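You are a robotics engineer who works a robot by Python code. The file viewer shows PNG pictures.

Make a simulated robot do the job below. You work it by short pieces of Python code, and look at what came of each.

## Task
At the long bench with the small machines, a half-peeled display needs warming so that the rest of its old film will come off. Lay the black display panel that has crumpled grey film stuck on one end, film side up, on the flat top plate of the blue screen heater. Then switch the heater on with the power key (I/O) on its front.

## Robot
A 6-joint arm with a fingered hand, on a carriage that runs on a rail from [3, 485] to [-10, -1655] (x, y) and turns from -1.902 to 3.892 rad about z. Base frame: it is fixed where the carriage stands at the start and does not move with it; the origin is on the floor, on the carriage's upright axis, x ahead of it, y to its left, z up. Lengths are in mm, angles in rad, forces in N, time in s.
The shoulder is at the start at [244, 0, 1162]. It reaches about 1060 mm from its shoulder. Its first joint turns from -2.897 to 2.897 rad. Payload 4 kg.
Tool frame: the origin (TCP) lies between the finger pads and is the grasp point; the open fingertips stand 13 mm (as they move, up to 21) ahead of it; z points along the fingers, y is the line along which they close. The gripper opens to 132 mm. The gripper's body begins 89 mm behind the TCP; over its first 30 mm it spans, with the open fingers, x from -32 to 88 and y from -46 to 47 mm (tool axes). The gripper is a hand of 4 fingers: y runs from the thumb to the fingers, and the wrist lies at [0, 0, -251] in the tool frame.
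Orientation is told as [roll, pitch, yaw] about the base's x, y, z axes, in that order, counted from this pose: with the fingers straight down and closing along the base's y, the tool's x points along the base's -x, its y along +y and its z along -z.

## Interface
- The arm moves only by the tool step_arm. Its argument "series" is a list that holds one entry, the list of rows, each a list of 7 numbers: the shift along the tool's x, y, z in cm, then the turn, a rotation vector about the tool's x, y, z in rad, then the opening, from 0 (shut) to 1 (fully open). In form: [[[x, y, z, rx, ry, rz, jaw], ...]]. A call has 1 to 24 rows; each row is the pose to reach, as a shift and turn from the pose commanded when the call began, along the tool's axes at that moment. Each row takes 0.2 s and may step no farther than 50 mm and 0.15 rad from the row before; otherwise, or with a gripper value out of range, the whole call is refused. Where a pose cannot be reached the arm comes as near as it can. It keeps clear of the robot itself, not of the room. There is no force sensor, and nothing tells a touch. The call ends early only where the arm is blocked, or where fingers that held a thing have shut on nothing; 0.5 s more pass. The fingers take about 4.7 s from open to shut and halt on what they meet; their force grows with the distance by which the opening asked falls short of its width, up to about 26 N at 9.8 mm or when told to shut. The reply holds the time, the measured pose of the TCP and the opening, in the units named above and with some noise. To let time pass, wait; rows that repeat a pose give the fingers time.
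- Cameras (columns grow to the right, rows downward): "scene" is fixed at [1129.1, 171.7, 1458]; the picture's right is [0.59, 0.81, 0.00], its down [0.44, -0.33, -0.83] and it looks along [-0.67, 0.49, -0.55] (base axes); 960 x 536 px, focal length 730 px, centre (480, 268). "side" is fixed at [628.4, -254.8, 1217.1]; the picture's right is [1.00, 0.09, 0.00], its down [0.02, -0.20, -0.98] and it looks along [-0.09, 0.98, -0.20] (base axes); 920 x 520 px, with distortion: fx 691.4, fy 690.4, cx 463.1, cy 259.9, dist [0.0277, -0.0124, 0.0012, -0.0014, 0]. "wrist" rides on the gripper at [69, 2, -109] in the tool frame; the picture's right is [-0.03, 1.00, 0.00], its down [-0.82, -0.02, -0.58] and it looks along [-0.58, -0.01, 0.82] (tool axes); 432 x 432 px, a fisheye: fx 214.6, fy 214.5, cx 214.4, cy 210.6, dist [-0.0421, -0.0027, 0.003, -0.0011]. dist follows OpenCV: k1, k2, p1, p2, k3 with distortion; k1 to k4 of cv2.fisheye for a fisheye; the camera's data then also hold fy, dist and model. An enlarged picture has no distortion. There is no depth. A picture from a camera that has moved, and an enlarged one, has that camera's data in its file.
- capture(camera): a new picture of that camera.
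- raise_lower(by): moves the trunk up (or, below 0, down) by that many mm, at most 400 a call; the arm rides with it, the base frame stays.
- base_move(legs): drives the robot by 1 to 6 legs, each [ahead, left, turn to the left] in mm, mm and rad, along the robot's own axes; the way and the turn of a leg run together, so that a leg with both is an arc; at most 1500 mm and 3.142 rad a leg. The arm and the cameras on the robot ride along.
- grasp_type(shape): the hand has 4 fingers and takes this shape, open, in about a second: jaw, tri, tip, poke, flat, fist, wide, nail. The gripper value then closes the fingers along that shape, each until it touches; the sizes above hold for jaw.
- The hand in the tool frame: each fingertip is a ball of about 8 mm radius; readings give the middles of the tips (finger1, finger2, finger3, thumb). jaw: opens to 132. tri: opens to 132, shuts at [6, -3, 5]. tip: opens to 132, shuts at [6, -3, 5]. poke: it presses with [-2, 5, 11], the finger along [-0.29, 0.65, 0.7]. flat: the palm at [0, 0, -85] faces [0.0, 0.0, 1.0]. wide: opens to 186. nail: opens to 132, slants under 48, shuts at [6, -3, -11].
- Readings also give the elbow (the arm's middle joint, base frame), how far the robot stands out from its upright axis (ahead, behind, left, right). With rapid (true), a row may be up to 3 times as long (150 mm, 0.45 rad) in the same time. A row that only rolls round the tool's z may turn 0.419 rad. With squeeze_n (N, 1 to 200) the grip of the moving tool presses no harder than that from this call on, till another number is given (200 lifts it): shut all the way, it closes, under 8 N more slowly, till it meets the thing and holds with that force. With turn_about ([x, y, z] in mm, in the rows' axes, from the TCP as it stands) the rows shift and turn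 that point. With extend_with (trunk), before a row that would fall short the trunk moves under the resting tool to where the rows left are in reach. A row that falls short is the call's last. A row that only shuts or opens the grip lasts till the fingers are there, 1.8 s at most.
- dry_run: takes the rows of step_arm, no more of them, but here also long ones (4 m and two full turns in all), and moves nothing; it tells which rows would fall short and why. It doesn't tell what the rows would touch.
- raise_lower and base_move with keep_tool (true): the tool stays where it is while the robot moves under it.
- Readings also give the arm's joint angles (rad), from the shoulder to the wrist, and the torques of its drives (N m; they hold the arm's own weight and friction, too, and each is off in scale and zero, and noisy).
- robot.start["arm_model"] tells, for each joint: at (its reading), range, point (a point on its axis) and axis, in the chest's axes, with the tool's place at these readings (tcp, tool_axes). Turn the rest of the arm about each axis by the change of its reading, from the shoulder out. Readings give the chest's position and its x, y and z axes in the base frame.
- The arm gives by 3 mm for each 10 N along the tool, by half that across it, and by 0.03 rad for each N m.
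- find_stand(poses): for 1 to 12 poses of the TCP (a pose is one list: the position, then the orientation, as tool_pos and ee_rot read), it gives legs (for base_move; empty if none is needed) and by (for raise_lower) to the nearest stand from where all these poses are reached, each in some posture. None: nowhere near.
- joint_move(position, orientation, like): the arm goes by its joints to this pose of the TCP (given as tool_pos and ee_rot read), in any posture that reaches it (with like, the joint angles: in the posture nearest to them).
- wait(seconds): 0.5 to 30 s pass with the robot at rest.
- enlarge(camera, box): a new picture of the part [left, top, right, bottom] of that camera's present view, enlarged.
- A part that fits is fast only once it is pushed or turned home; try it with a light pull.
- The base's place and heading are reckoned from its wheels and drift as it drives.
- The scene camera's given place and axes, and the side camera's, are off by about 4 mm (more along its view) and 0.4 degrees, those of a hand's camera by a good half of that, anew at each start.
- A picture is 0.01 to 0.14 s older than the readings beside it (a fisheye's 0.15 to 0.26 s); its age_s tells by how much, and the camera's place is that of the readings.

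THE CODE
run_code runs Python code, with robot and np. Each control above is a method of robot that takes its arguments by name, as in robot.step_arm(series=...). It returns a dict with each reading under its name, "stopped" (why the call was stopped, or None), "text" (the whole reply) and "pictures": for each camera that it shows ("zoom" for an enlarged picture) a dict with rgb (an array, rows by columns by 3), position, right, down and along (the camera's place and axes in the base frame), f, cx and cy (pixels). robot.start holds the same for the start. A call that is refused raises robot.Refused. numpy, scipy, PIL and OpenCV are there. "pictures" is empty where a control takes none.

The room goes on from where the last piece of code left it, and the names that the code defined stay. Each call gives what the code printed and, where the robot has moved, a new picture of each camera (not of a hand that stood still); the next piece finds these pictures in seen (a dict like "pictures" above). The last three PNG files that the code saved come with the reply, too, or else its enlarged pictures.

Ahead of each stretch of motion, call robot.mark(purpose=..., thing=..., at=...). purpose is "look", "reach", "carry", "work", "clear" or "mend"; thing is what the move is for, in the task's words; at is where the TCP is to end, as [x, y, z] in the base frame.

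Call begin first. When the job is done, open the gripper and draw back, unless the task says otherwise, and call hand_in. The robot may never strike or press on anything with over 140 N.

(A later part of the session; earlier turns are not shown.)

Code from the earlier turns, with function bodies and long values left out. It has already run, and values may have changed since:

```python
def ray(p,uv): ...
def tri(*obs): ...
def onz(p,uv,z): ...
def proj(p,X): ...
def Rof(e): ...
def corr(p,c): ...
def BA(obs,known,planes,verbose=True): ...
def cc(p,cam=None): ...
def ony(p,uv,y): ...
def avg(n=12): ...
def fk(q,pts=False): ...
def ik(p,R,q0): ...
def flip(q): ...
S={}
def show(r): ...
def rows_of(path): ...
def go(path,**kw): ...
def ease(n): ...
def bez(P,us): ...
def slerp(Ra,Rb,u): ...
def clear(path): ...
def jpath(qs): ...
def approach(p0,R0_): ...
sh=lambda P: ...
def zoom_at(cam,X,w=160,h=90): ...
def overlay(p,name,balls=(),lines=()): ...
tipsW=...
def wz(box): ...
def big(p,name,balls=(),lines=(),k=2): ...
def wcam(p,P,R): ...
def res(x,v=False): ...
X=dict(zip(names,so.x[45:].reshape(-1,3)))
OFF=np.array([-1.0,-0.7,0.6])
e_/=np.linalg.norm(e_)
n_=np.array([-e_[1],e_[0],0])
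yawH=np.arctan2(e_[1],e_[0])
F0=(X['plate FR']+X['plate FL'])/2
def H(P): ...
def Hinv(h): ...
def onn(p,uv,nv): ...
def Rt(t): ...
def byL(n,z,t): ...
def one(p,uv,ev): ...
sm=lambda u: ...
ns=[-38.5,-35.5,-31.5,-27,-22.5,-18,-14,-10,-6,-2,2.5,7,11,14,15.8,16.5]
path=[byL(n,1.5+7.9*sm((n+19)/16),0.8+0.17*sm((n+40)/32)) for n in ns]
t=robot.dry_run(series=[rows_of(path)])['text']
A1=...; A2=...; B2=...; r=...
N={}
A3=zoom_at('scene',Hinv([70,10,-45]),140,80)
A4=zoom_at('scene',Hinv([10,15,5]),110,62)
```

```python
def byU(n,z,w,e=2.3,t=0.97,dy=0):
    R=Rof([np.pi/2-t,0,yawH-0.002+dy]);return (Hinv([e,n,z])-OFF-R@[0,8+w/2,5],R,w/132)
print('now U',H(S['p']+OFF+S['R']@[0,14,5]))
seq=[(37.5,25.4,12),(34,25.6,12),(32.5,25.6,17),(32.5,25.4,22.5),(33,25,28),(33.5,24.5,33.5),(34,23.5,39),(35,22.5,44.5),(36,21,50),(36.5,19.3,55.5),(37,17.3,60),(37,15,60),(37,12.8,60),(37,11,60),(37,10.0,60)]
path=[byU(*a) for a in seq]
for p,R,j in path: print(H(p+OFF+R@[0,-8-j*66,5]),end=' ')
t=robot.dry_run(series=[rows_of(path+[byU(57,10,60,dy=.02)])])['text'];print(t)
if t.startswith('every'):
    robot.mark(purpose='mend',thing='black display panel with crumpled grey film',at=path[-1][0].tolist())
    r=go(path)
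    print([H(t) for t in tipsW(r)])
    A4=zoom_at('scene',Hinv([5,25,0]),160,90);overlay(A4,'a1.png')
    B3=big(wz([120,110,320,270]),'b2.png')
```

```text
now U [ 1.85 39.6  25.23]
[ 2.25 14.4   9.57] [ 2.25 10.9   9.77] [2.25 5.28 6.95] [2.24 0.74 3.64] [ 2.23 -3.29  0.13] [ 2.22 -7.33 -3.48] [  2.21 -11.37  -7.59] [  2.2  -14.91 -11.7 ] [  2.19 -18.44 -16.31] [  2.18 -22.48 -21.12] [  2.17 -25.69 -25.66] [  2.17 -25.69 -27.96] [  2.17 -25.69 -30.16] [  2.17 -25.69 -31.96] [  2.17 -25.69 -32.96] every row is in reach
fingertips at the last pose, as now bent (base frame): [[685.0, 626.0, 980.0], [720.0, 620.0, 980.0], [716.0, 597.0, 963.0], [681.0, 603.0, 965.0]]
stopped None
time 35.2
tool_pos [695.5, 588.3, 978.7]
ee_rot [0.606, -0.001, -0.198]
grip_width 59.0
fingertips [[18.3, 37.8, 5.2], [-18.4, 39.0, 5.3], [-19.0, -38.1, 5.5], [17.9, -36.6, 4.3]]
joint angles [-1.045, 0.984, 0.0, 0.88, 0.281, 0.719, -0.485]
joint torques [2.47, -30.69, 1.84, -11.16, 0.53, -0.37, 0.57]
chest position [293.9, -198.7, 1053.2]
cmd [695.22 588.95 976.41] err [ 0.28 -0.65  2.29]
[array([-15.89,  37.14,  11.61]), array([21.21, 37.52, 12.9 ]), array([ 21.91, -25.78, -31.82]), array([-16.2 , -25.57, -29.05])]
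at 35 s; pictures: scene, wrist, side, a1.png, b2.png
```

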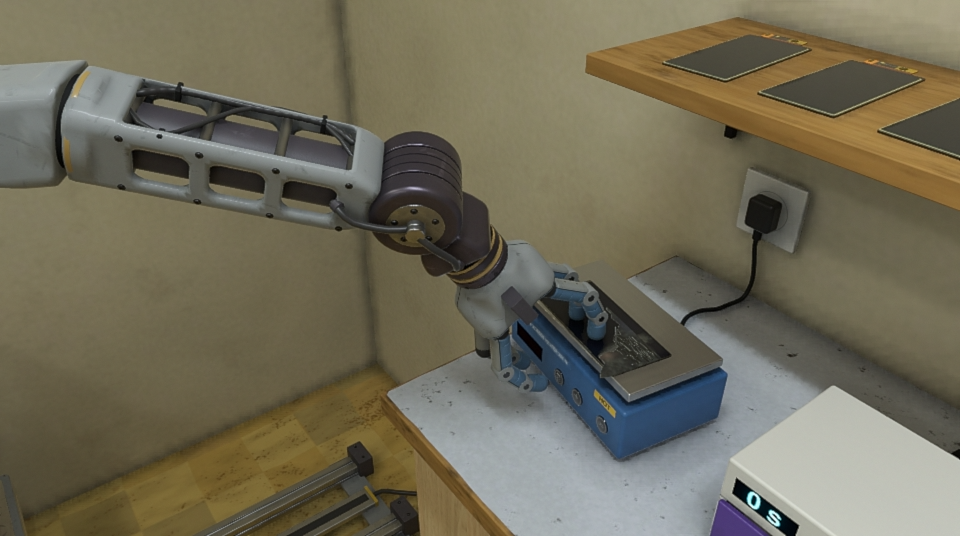

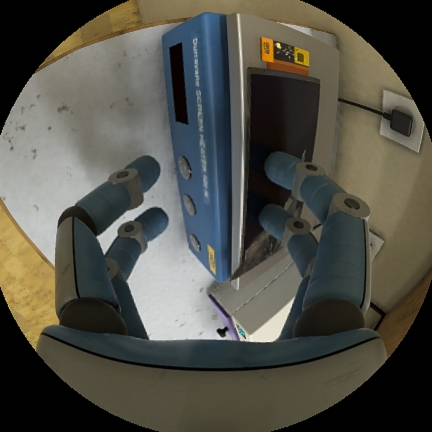

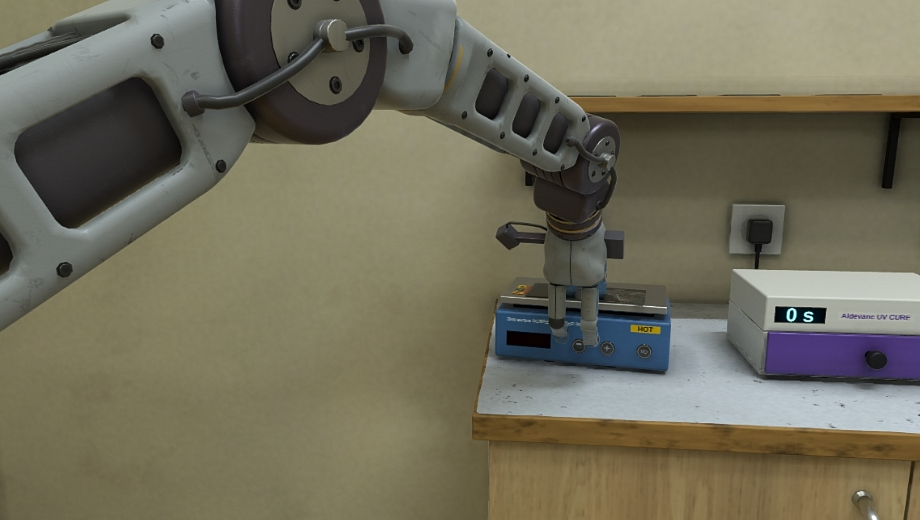

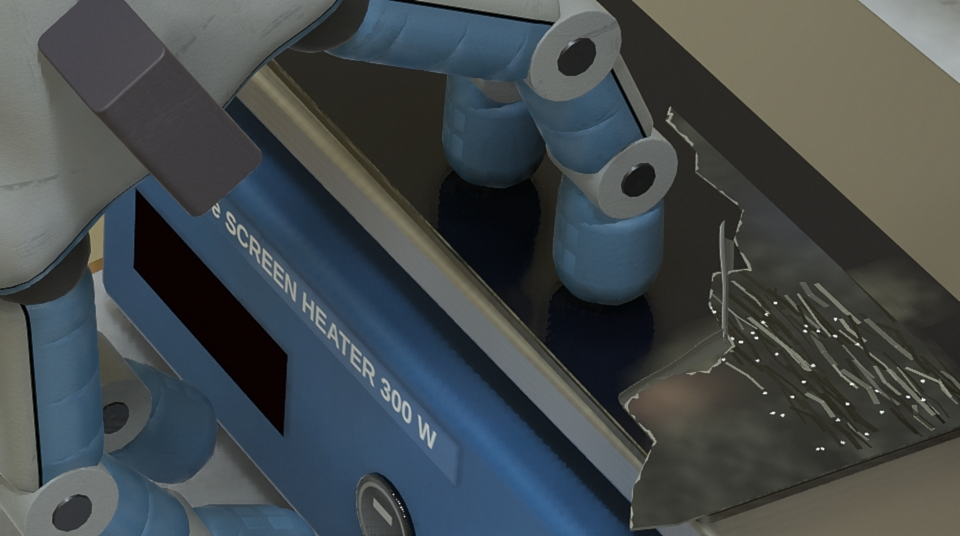

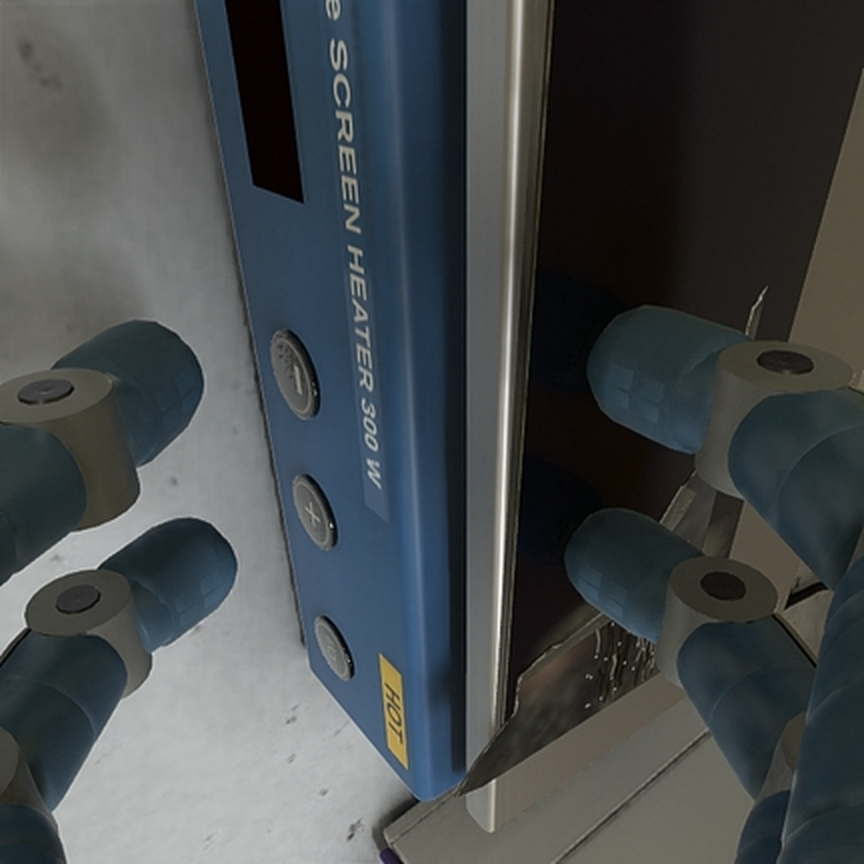

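```python
path=[byU(37+20.5*u,10+0.3*min(1,3*u),60,dy=.02*u) for u in ease(6)]
robot.mark(purpose='work',thing='black display panel with crumpled grey film',at=path[-1][0].tolist())
r=go(path)
print([H(t) for t in tipsW(r)])
A1=zoom_at('scene',Hinv([0,45,5]),240,150);overlay(A1,'a1.png')
A2=zoom_at('side',Hinv([0,20,-20]),220,124);overlay(A2,'a2.png')
```

```text
stopped None
time 36.8
tool_pos [699.4, 608.8, 977.0]
ee_rot [0.604, 0.002, -0.176]
grip_width 59.4
fingertips [[18.1, 38.9, 5.0], [-17.6, 38.5, 5.0], [-19.0, -38.1, 5.5], [18.1, -36.9, 5.7]]
joint angles [-1.051, 1.065, 0.0, 0.714, 0.269, 0.805, -0.473]
joint torques [1.82, -30.02, 1.85, -11.16, 0.44, -0.09, 0.74]
chest position [293.9, -198.7, 1053.2]
cmd [699.81 608.94 976.71] err [-0.41 -0.14  0.29]
[array([-16.51,  58.42,  10.68]), array([19.6 , 58.23, 11.04]), array([ 22.34,  -4.54, -33.52]), array([-15.96,  -4.61, -31.96])]
at 37 s; pictures: scene, wrist, side, a1.png, a2.png
```

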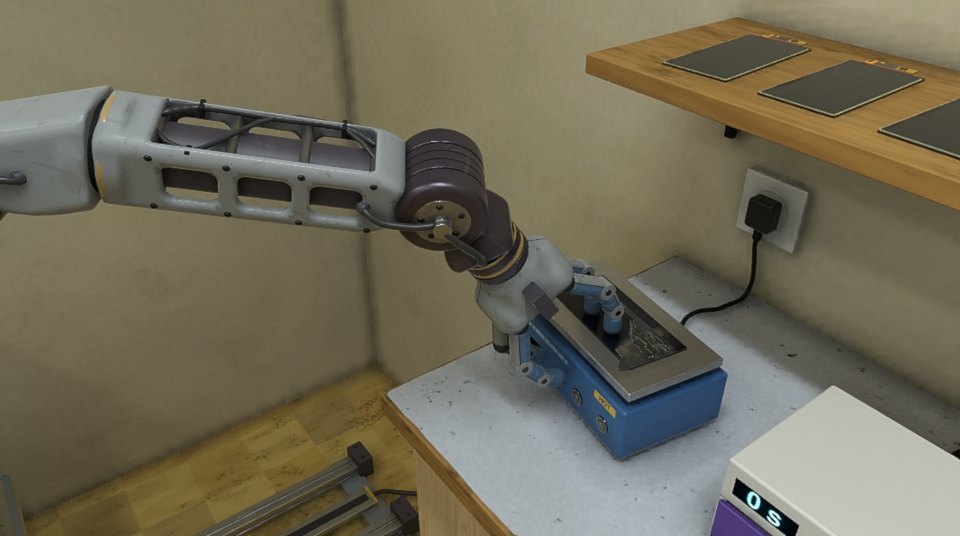

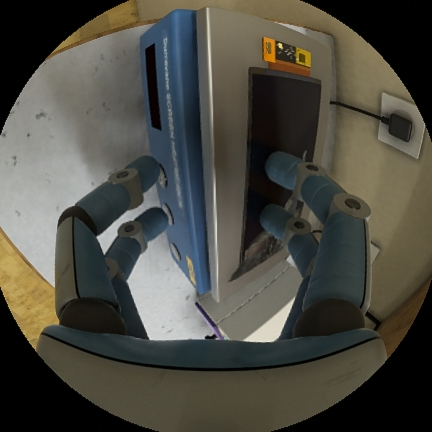

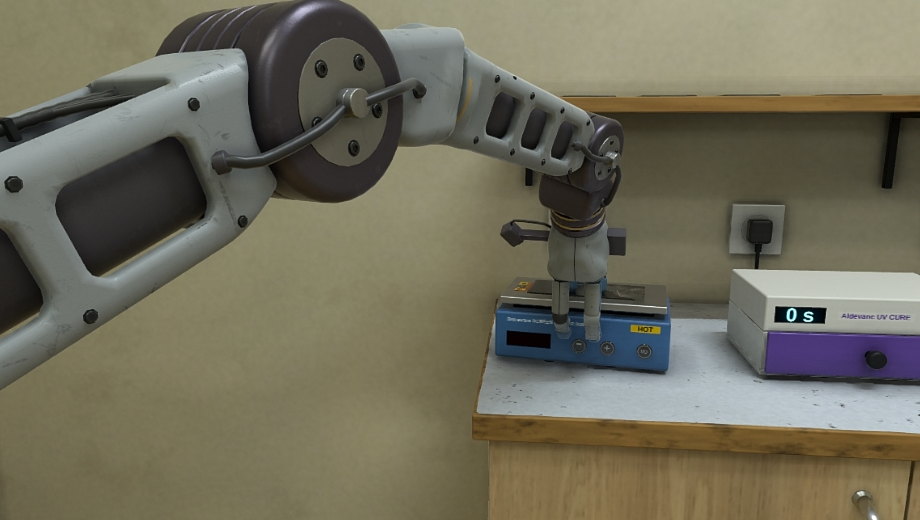

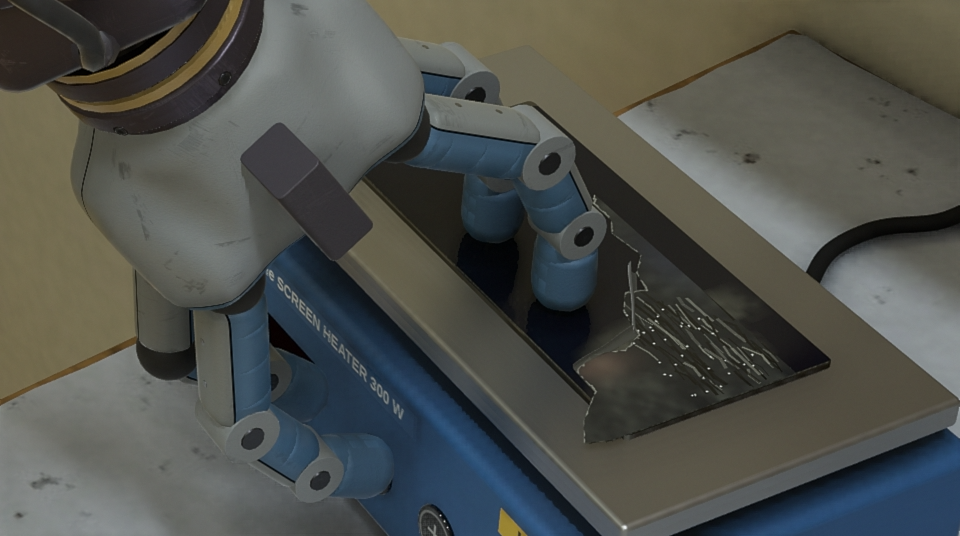

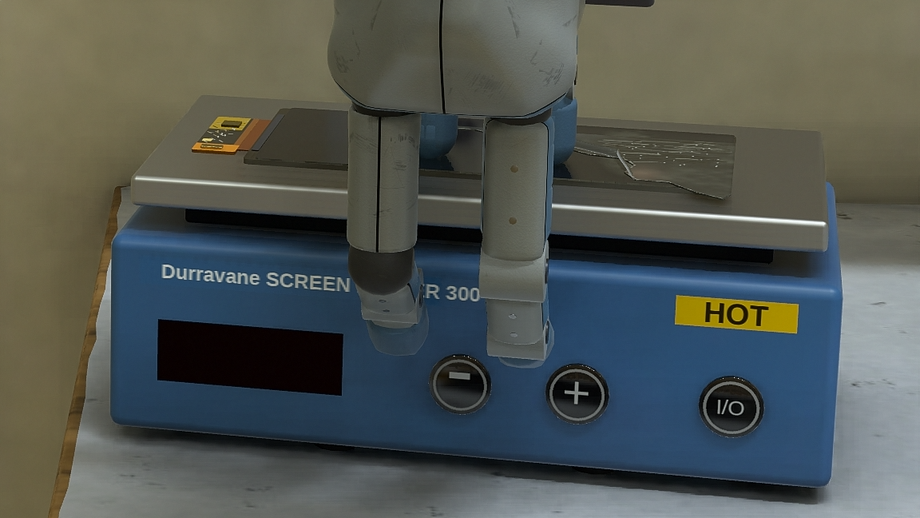

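```python
IO,e=tri((cc(A3),(525,368)),(cc(A2),(730,408)));print(IO,H(IO),e)
Rk=Rof([0.78,0,-0.10]);p0=S['p'].copy();Rs=S['R']
Pk0=Hinv([77,-45,-24])-OFF
us=ease(12)
pts=bez([p0,p0+[0,0,22],p0+[0,0,24]-n_*25,Pk0+[0,0,28]-e_*35,Pk0],us)
path=[(p,slerp(Rs,Rk,sm((u-.08)/.92)),60/132) for p,u in zip(pts,us)]
ok=True
for i,(p,R,j) in enumerate(path):
    U=H(p+OFF+R@[0,38,5]);L=H(p+OFF+R@[0,-38,5]);print(U,L)
    if (i>1 and U[1]>5 and U[2]<17) or L[1]>-3: ok=False
print(clear(path)[1][-4:])
t=robot.dry_run(series=[rows_of(path)])['text'];print(t,ok)
if ok and t.startswith('every'):
    robot.mark(purpose='reach',thing='power key (I/O) of the screen heater',at=(IO-OFF-Rk@[-2,5,11]).tolist())
    r=go(path)
    r=robot.grasp_type(shape='poke');print(r['text']);S['last']=r
    print([H(t) for t in tipsW(r)])
    A1=zoom_at('scene',Hinv([75,-35,-15]),200,130);overlay(A1,'a1.png',tipsW(r))
    A2=zoom_at('side',Hinv([75,-35,-25]),180,110);overlay(A2,'a2.png',tipsW(r))
    B3=big(wz([120,110,320,310]),'b2.png',tipsW(r))
```

```text
[772.69 581.86 927.87] [ 80.47  11.57 -56.49] [0.0, 0.0]
[ 2.3  57.37 12.75] [  3.43  -5.31 -30.21]
[ 2.56 55.38 19.2 ] [  3.68  -7.3  -23.77]
[ 4.71 47.79 25.62] [  5.92 -14.74 -17.57]
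[10.05 36.16 28.07] [ 11.59 -25.74 -16.  ]
[17.88 23.68 27.5 ] [ 20.02 -37.04 -18.16]
[27.45 11.8  24.96] [ 30.35 -47.29 -22.76]
[38.03  1.52 20.91] [ 41.7  -55.77 -28.89]
[48.79 -6.35 15.75] [ 53.1  -62.04 -35.79]
[ 58.76 -11.41  10.04] [ 63.48 -65.96 -42.66]
[ 66.88 -13.85   4.66] [ 71.81 -67.83 -48.61]
[ 72.25 -14.54   0.69] [ 77.24 -68.36 -52.75]
[ 74.18 -14.6   -0.83] [ 79.17 -68.4  -54.28]
[[-0.91  0.88  0.    1.17  0.79  0.54 -1.13]
 [-0.9   0.89  0.    1.17  0.83  0.54 -1.18]
 [-0.89  0.9   0.    1.17  0.84  0.54 -1.2 ]
 [-0.89  0.91  0.    1.16  0.85  0.54 -1.21]]
every row is in reach
fingertips at the last pose, as now bent (base frame): [[745.0, 561.0, 984.0], [781.0, 557.0, 984.0], [775.0, 503.0, 929.0], [739.0, 508.0, 930.0]] True
stopped None
time 40.3
tool_pos [760.6, 527.5, 959.7]
ee_rot [0.776, -0.004, -0.102]
grip_width 58.6
fingertips [[17.7, 37.7, 4.8], [-17.9, 38.5, 6.0], [-19.0, -38.1, 5.5], [18.1, -36.9, 5.7]]
joint angles [-0.888, 0.909, 0.0, 1.157, 0.833, 0.543, -1.194]
joint torques [1.54, -30.35, 1.39, -12.32, 0.85, -0.17, 0.66]
chest position [294.0, -198.6, 1053.1]
cmd [759.46 527.7  959.76] err [ 1.14 -0.2  -0.06]
time: 41.9
tool_pos: [760.6, 527.5, 960.0]
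ee_rot: [0.778, -0.004, -0.103]
grip_width: 0.2
shape: poke
fingertips: [[17.3, 11.4, -29.4], [-17.6, 10.3, -29.7], [-18.3, -9.0, -29.6], [2.8, 2.2, 2.6]]
joint angles: [-0.888, 0.909, 0.0, 1.157, 0.834, 0.543, -1.196]
joint torques: [1.42, -30.24, 1.78, -11.9, 0.71, -0.26, 0.76]
elbow: [522.8, 81.7, 1283.6]
trunk travel left (down, up): [-368.0, 260.0]
robot x, y, heading: [1.2, -199.1, -0.0]
stands out: [802.0, 300.0, 915.0, 1687.0]
chest position: [294.0, -198.6, 1053.1]
chest axes: [[1.0, 0.0012, 0.0], [-0.0012, 1.0, 0.0], [0.0, 0.0, 1.0]]
[array([ 61.46, -58.19,   4.68]), array([ 96.76, -56.59,   4.83]), array([ 99.13, -70.04,  -9.42]), array([ 74.3 , -42.27, -23.73])]
at 42 s; pictures: scene, wrist, side, a1.png, a2.png, b2.png
```

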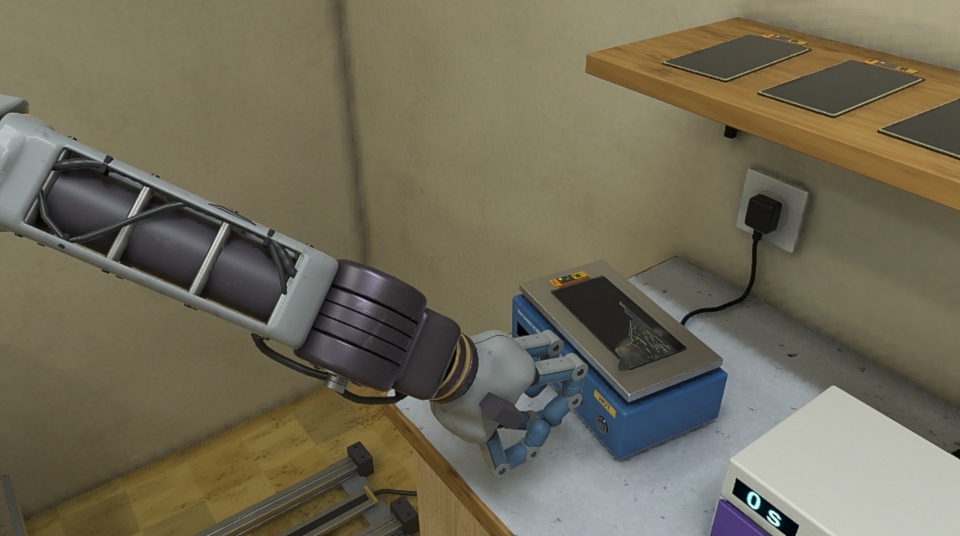

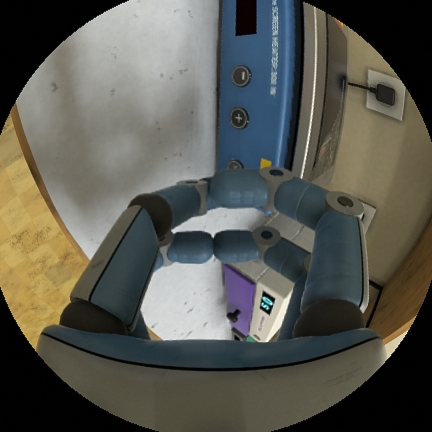

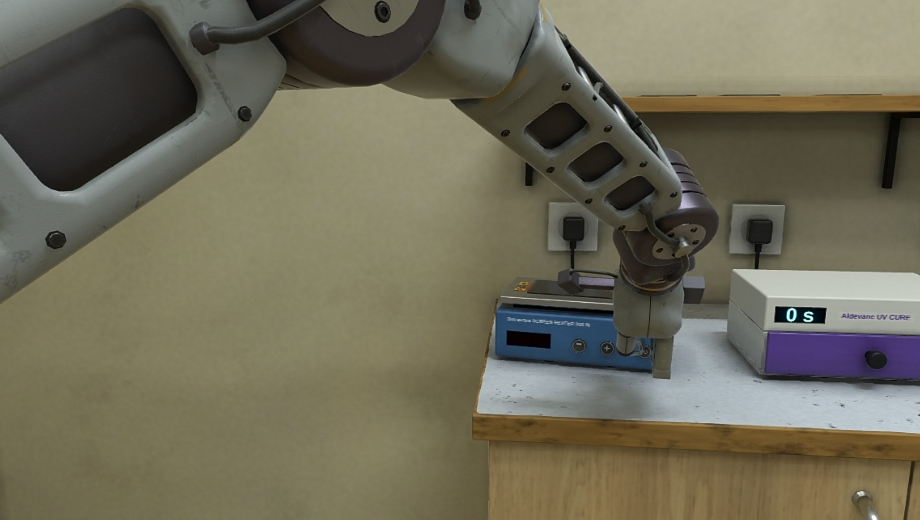

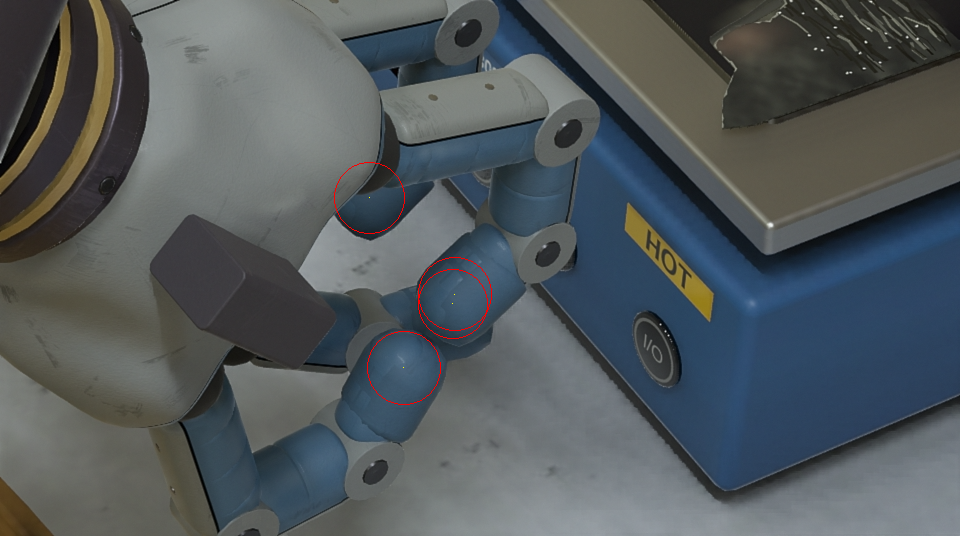

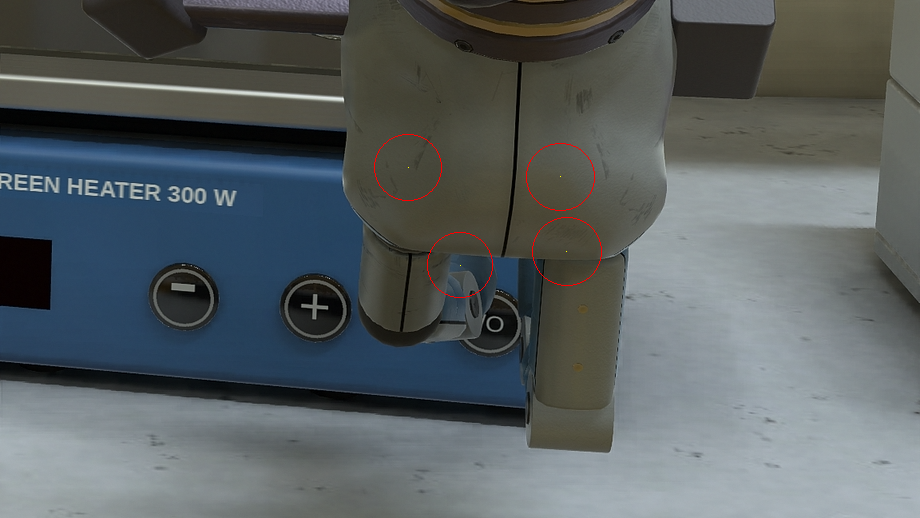

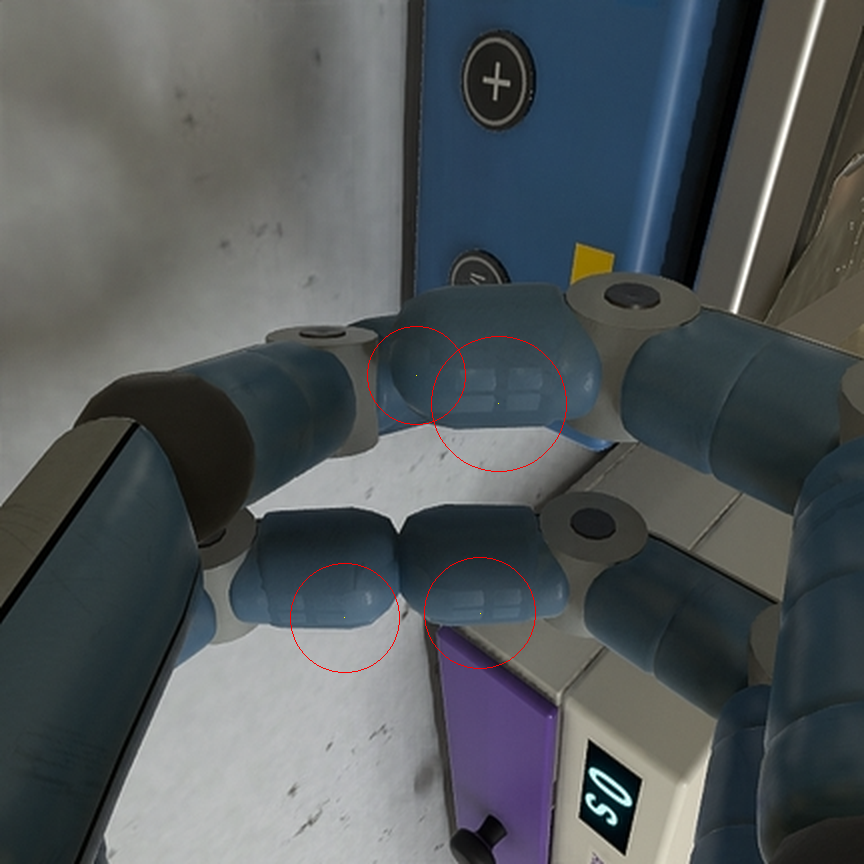

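```python
Pn=np.array(r['tool_pos'])+OFF-[0,0,1.0];Rn=Rof(r['ee_rot'])
def onx(p,uv,xt):
    o,d=ray(cc(p),uv);o=Rn.T@(o-Pn);d=Rn.T@d;return o+d*(xt-o[0])/d[0]
K={'f2P':onx(A1,(568,133),-28),'f2D':onx(A1,(547,254),-27),'f1P':onx(A1,(468,33),8),'f3D':onx(A1,(375,472),-27),'f3P':onx(A1,(248,540),-28)}
print(K);print('thumb DIP',onx(B3,(322,333),17.5),onx(A2,(475,302),0))
for roll in (0.70,0.78,0.86,0.94):
    R=Rof([roll,0,-.1]);P=IO+n_*3-R@[-2,5,11]
    print(roll,{k:H(P+R@v).round().tolist() for k,v in K.items()},'tip',H(P+R@[2.8,2.2,2.6]))
A5=zoom_at('scene',Hinv([75,-42,-24]),90,60);overlay(A5,'a1.png')
print(robot.dry_run(series=[[[0,0,0,0,0,0,1]]])['text'])
```

```text
{'f2P': array([-28.  ,  56.7 , -49.05]), 'f2D': array([-27.  ,  31.3 , -26.18]), 'f1P': array([  8.  ,  58.09, -50.56]), 'f3D': array([-27.  , -29.82, -25.79]), 'f3P': array([-28.  , -54.45, -48.32])}
thumb DIP [ 17.5  -10.29  -9.8 ] [ 0.   -5.72  3.89]
0.7 {'f2P': [106.0, 18.0, 23.0], 'f2D': [106.0, 13.0, -11.0], 'f1P': [70.0, 15.0, 25.0], 'f3D': [110.0, -33.0, -51.0], 'f3P': [114.0, -66.0, -49.0]} tip [ 76.39   6.6  -51.87]
0.78 {'f2P': [107.0, 12.0, 23.0], 'f2D': [106.0, 9.0, -12.0], 'f1P': [71.0, 8.0, 25.0], 'f3D': [110.0, -34.0, -55.0], 'f3P': [114.0, -67.0, -56.0]} tip [ 76.42   6.26 -52.49]
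0.86 {'f2P': [107.0, 5.0, 22.0], 'f2D': [106.0, 6.0, -12.0], 'f1P': [72.0, 2.0, 24.0], 'f3D': [110.0, -34.0, -59.0], 'f3P': [114.0, -66.0, -63.0]} tip [ 76.45   5.97 -53.13]
0.94 {'f2P': [108.0, -1.0, 21.0], 'f2D': [107.0, 2.0, -13.0], 'f1P': [72.0, -5.0, 23.0], 'f3D': [110.0, -33.0, -63.0], 'f3P': [114.0, -66.0, -70.0]} tip [ 76.47   5.73 -53.8 ]
every row is in reach
fingertips at the last pose, as now bent (base frame): [[740.0, 517.0, 990.0], [776.0, 512.0, 988.0], [775.0, 499.0, 975.0], [758.0, 532.0, 958.0]]
at 42 s; pictures: scene, wrist, side, a1.png
```

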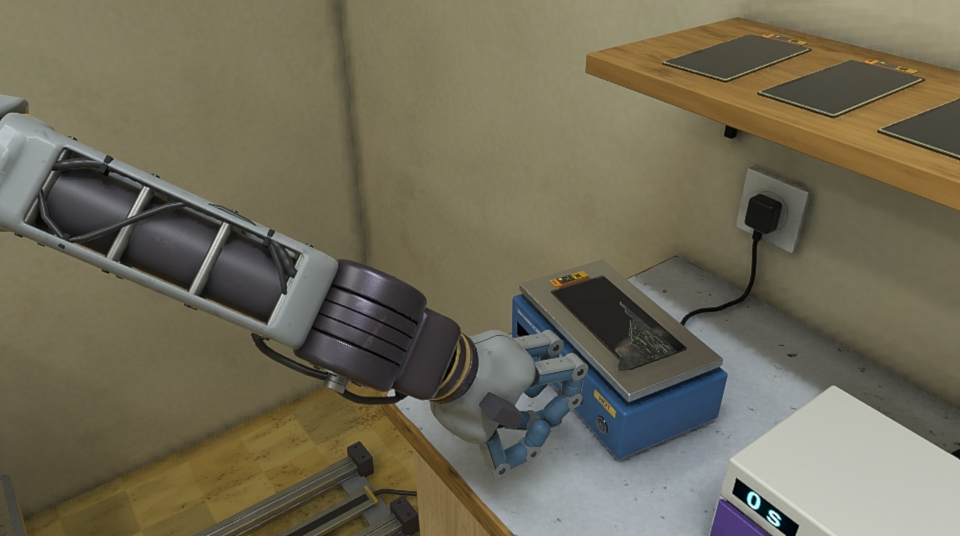

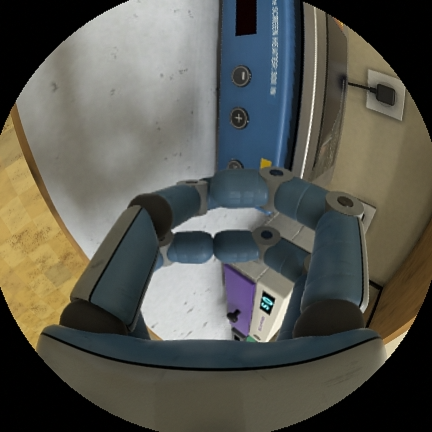

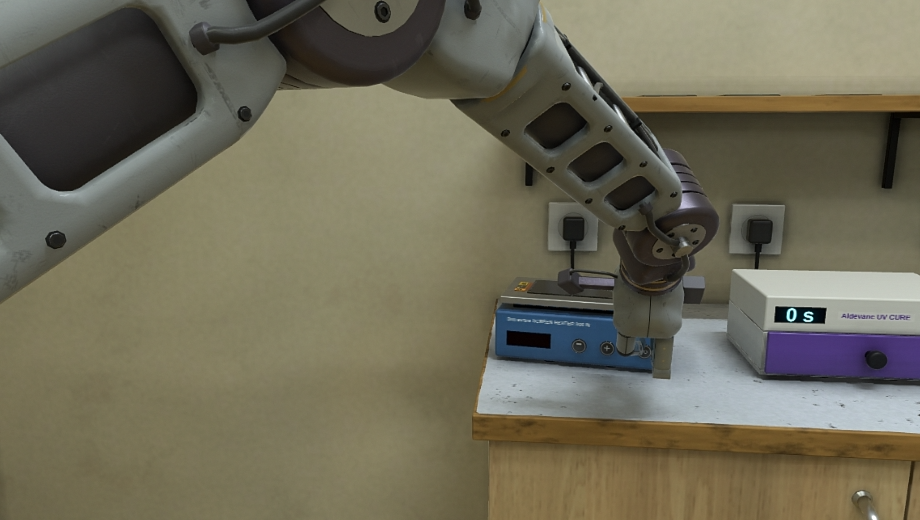

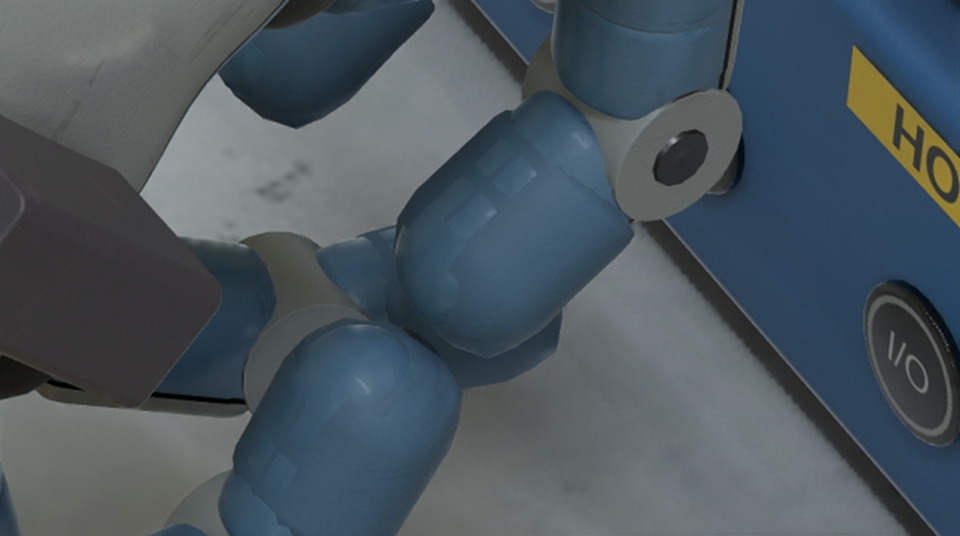

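```python
yaw2=yawH+0.021;n2=np.array([-np.sin(yaw2),np.cos(yaw2),0])
Rk2=Rof([0.90,0,yaw2]);TP=np.array([-0.7,5.3,10.6])
S['p']=S['p']+[0.4,-0.2,0.1]
def Pk(d): return IO+n2*d-OFF+[0,0,1.0]-Rk2@TP
p0=S['p'].copy();Rs=S['R'];us=ease(8)
pts=bez([p0,Pk(-32),Pk(-7)],us)
path=[(p,slerp(Rs,Rk2,min(1,u*1.25)),1.0) for p,u in zip(pts,us)]
t=robot.dry_run(series=[rows_of(path+[(Pk(5),Rk2,1.0)])])['text'];print(t)
if t.startswith('every'):
    robot.mark(purpose='reach',thing='power key (I/O) of the screen heater',at=Pk(0).tolist())
    r=go(path)
    print([H(t) for t in tipsW(r)],H(IO))
    A1=zoom_at('scene',IO-n2*15,130,80);overlay(A1,'a1.png')
    A2=zoom_at('side',IO,130,80);overlay(A2,'a2.png')
    B3=big(wz([150,120,290,260]),'b2.png')
```

```text
every row is in reach
fingertips at the last pose, as now bent (base frame): [[751.0, 564.0, 959.0], [786.0, 556.0, 957.0], [784.0, 545.0, 943.0], [770.0, 581.0, 929.0]]
stopped None
time 44.0
tool_pos [768.9, 564.2, 931.4]
ee_rot [0.895, -0.003, -0.168]
grip_width 0.2
fingertips [[18.3, 11.3, -32.8], [-17.7, 11.0, -33.8], [-18.2, -11.1, -34.1], [-0.4, -0.2, 5.0]]
joint angles [-0.911, 0.998, 0.0, 1.115, 1.119, 0.421, -1.407]
joint torques [1.29, -31.31, 1.95, -10.78, 0.79, -0.25, 0.61]
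chest position [294.0, -198.6, 1053.2]
cmd [769.82 564.35 930.71] err [-0.92 -0.15  0.69]
[array([ 60.94, -25.45, -23.41]), array([ 97.36, -26.15, -22.41]), array([ 98.66, -40.05, -40.09]), array([ 78.81,  -3.99, -55.33])] [ 80.47  11.57 -56.49]
at 44 s; pictures: scene, wrist, side, a1.png, a2.png, b2.png
```

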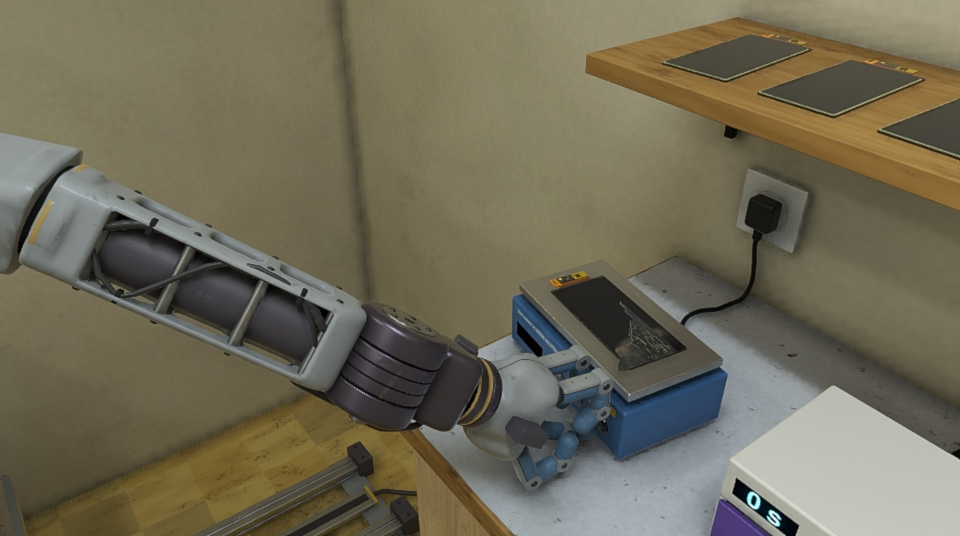

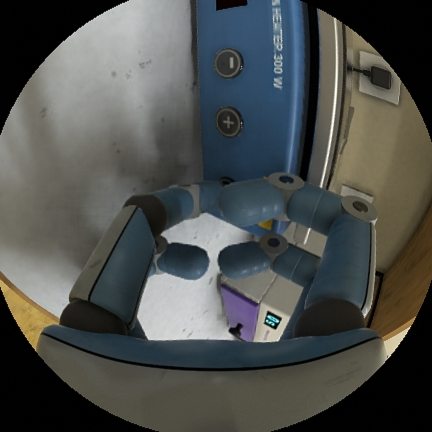

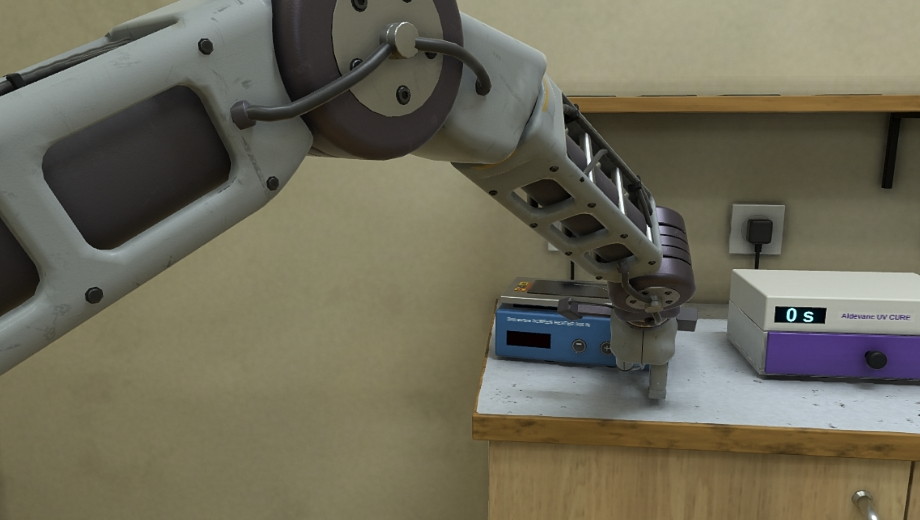

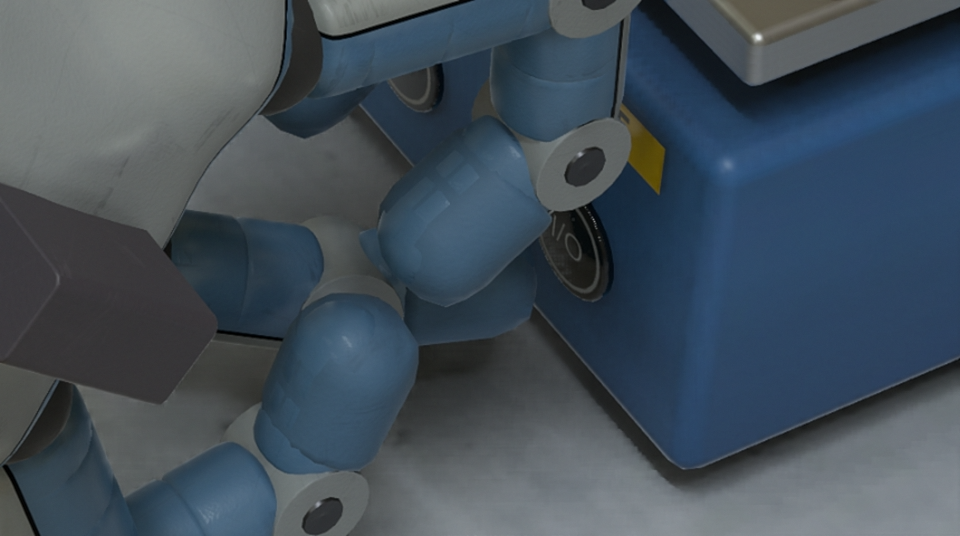

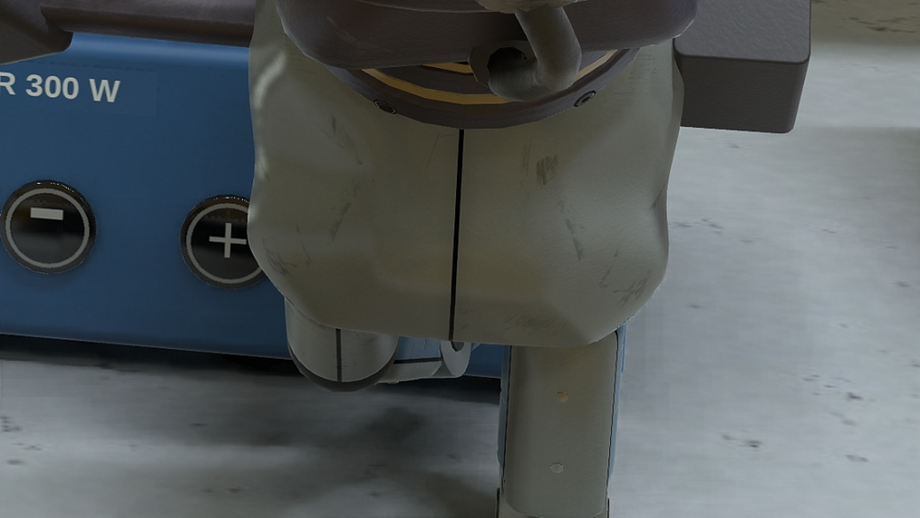

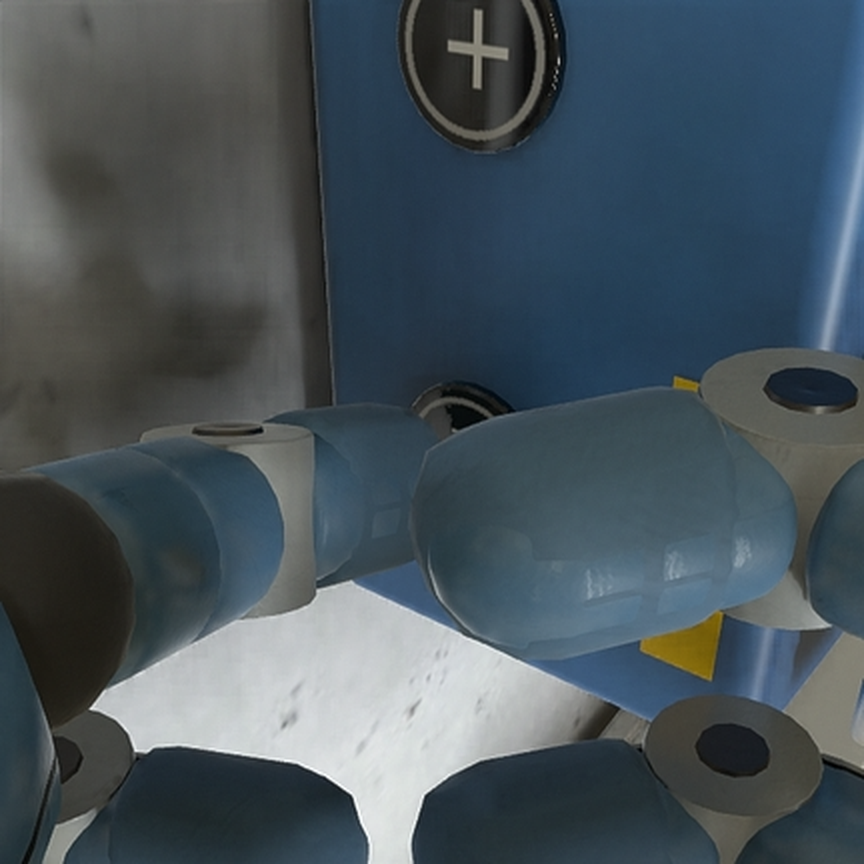

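```python
robot.mark(purpose='work',thing='power key (I/O) of the screen heater',at=Pk(3.2).tolist())
r=go([(Pk(d),Rk2,1.0) for d in (-5,-2,0.6,2.4,3.2)])
print([H(t) for t in tipsW(r)],H(IO))
A1=zoom_at('scene',IO-n2*15,130,80);overlay(A1,'a1.png')
A2=zoom_at('side',Hinv([0,20,-20]),220,124);overlay(A2,'a2.png')
```

```text
stopped None
time 45.5
tool_pos [771.1, 573.7, 931.9]
ee_rot [0.895, -0.003, -0.168]
grip_width 0.2
fingertips [[18.3, 11.3, -32.8], [-17.7, 11.0, -33.8], [-18.2, -11.1, -34.1], [-0.2, -1.2, 5.7]]
joint angles [-0.916, 1.021, 0.0, 1.068, 1.065, 0.428, -1.346]
joint torques [0.29, -32.03, 2.09, -12.2, 0.96, -0.33, 0.69]
chest position [293.9, -198.9, 1053.2]
cmd [771.56 574.4  930.71] err [-0.46 -0.7   1.19]
[array([ 61.28, -15.71, -22.91]), array([ 97.71, -16.41, -21.91]), array([ 99.  , -30.3 , -39.59]), array([ 78.96,   5.67, -56.05])] [ 80.47  11.57 -56.49]
at 45 s; pictures: scene, wrist, side, a1.png, a2.png
```

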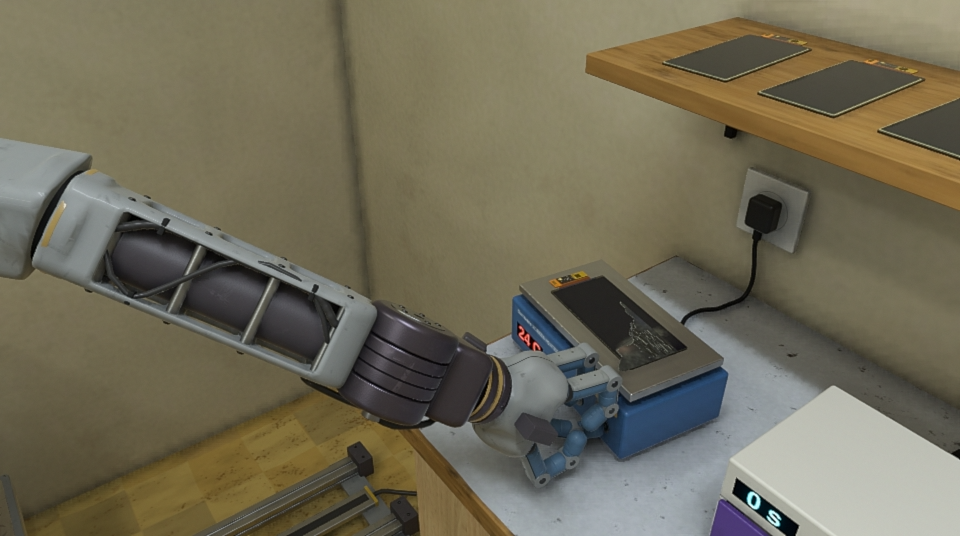

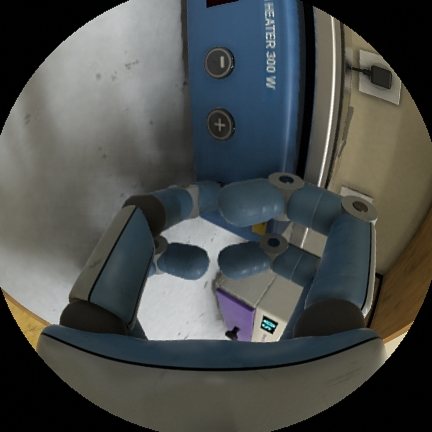

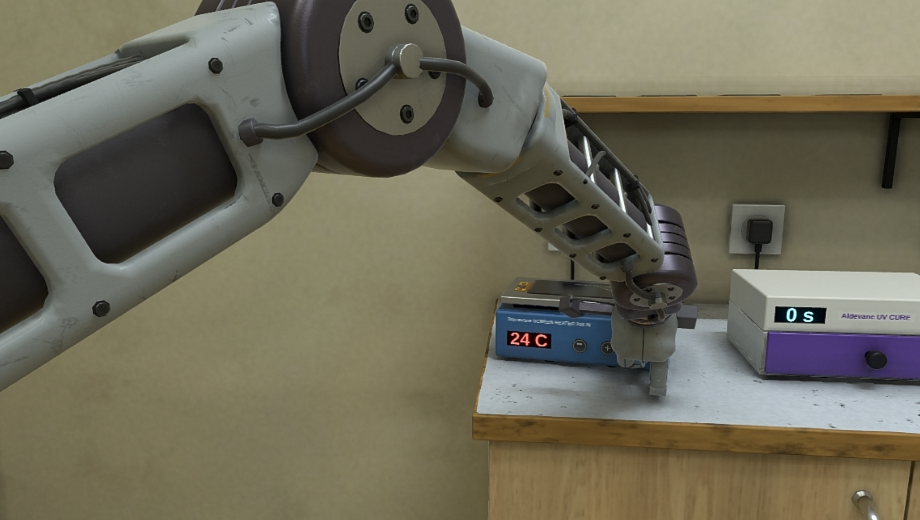

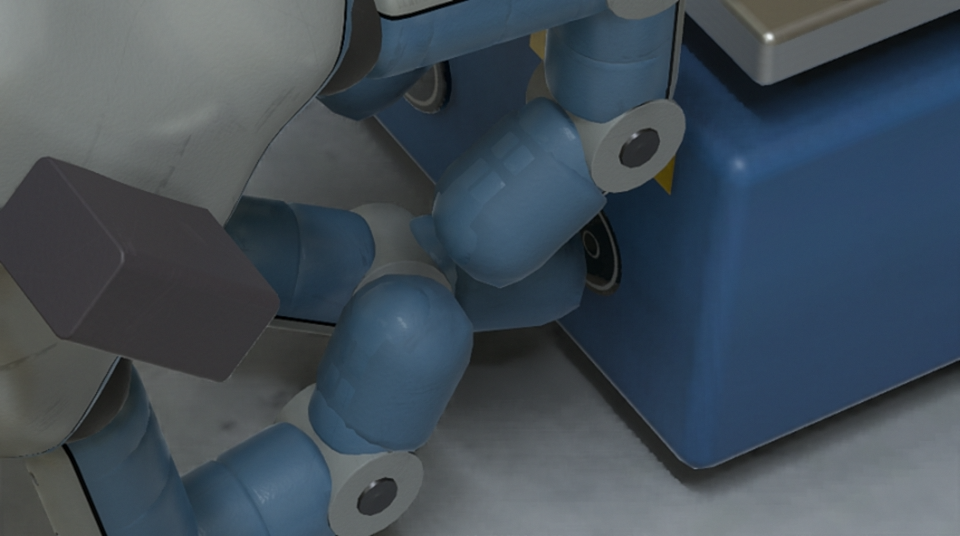

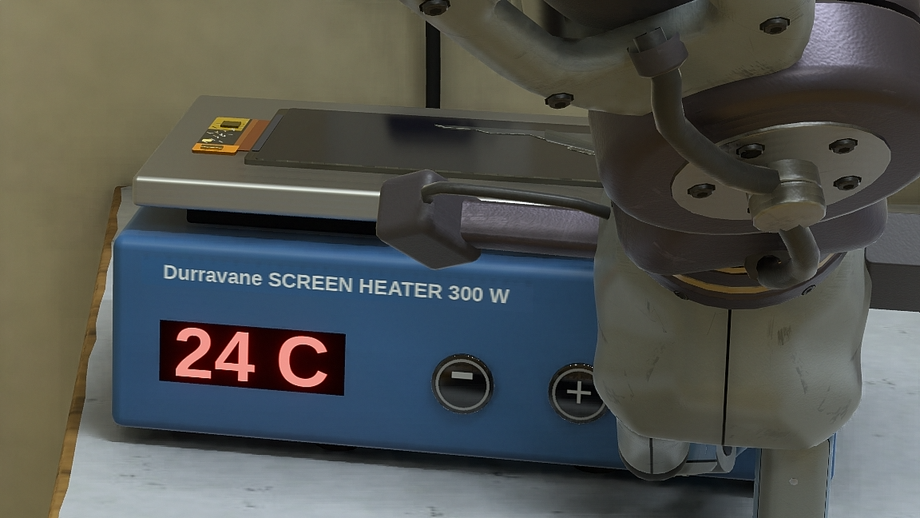

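```python
p0=S['p'].copy();Pout=p0-n2*160+[0,0,100]
pts=bez([p0,p0-n2*70,Pout],ease(10))
path=[(p,Rk2,1.0) for p in pts]
t=robot.dry_run(series=[rows_of(path)])['text'];print(t)
if t.startswith('every'):
    robot.mark(purpose='clear',thing='power key (I/O) of the screen heater',at=Pout.tolist())
    r=go(path)
    r=robot.grasp_type(shape='jaw');show(r)
    A1=zoom_at('scene',Hinv([0,60,-30]),300,220);overlay(A1,'a1.png')
    A2=zoom_at('side',Hinv([0,20,-20]),220,124);overlay(A2,'a2.png')
```

```text
every row is in reach
fingertips at the last pose, as now bent (base frame): [[723.0, 402.0, 1061.0], [758.0, 395.0, 1060.0], [756.0, 382.0, 1043.0], [745.0, 421.0, 1026.0]]
stopped None
time 48.0
tool_pos [744.6, 418.2, 1030.9]
ee_rot [0.895, -0.003, -0.168]
grip_width 0.2
fingertips [[18.3, 11.3, -32.8], [-17.7, 11.0, -33.8], [-18.2, -11.1, -34.1], [0.5, -0.3, 5.3]]
joint angles [-0.791, 0.592, 0.0, 1.627, 1.323, 0.478, -1.709]
joint torques [2.25, -25.09, 1.37, -10.15, 0.72, 0.3, 0.67]
chest position [294.0, -198.6, 1053.1]
cmd [ 744.26  416.75 1030.71] err [0.34 1.45 0.19]
stopped None
time 48.9
tool_pos [744.5, 418.0, 1031.1]
ee_rot [0.895, -0.003, -0.168]
grip_width 127.6
fingertips [[17.9, 71.7, 6.3], [-18.0, 70.9, 6.1], [-18.0, -72.1, 5.5], [15.4, -71.6, 5.4]]
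joint angles [-0.791, 0.59, 0.0, 1.627, 1.323, 0.48, -1.709]
joint torques [2.17, -25.07, 1.39, -10.46, 0.84, 0.24, 0.56]
chest position [294.0, -198.6, 1053.1]
at 49 s; pictures: scene, wrist, side, a1.png, a2.png
```

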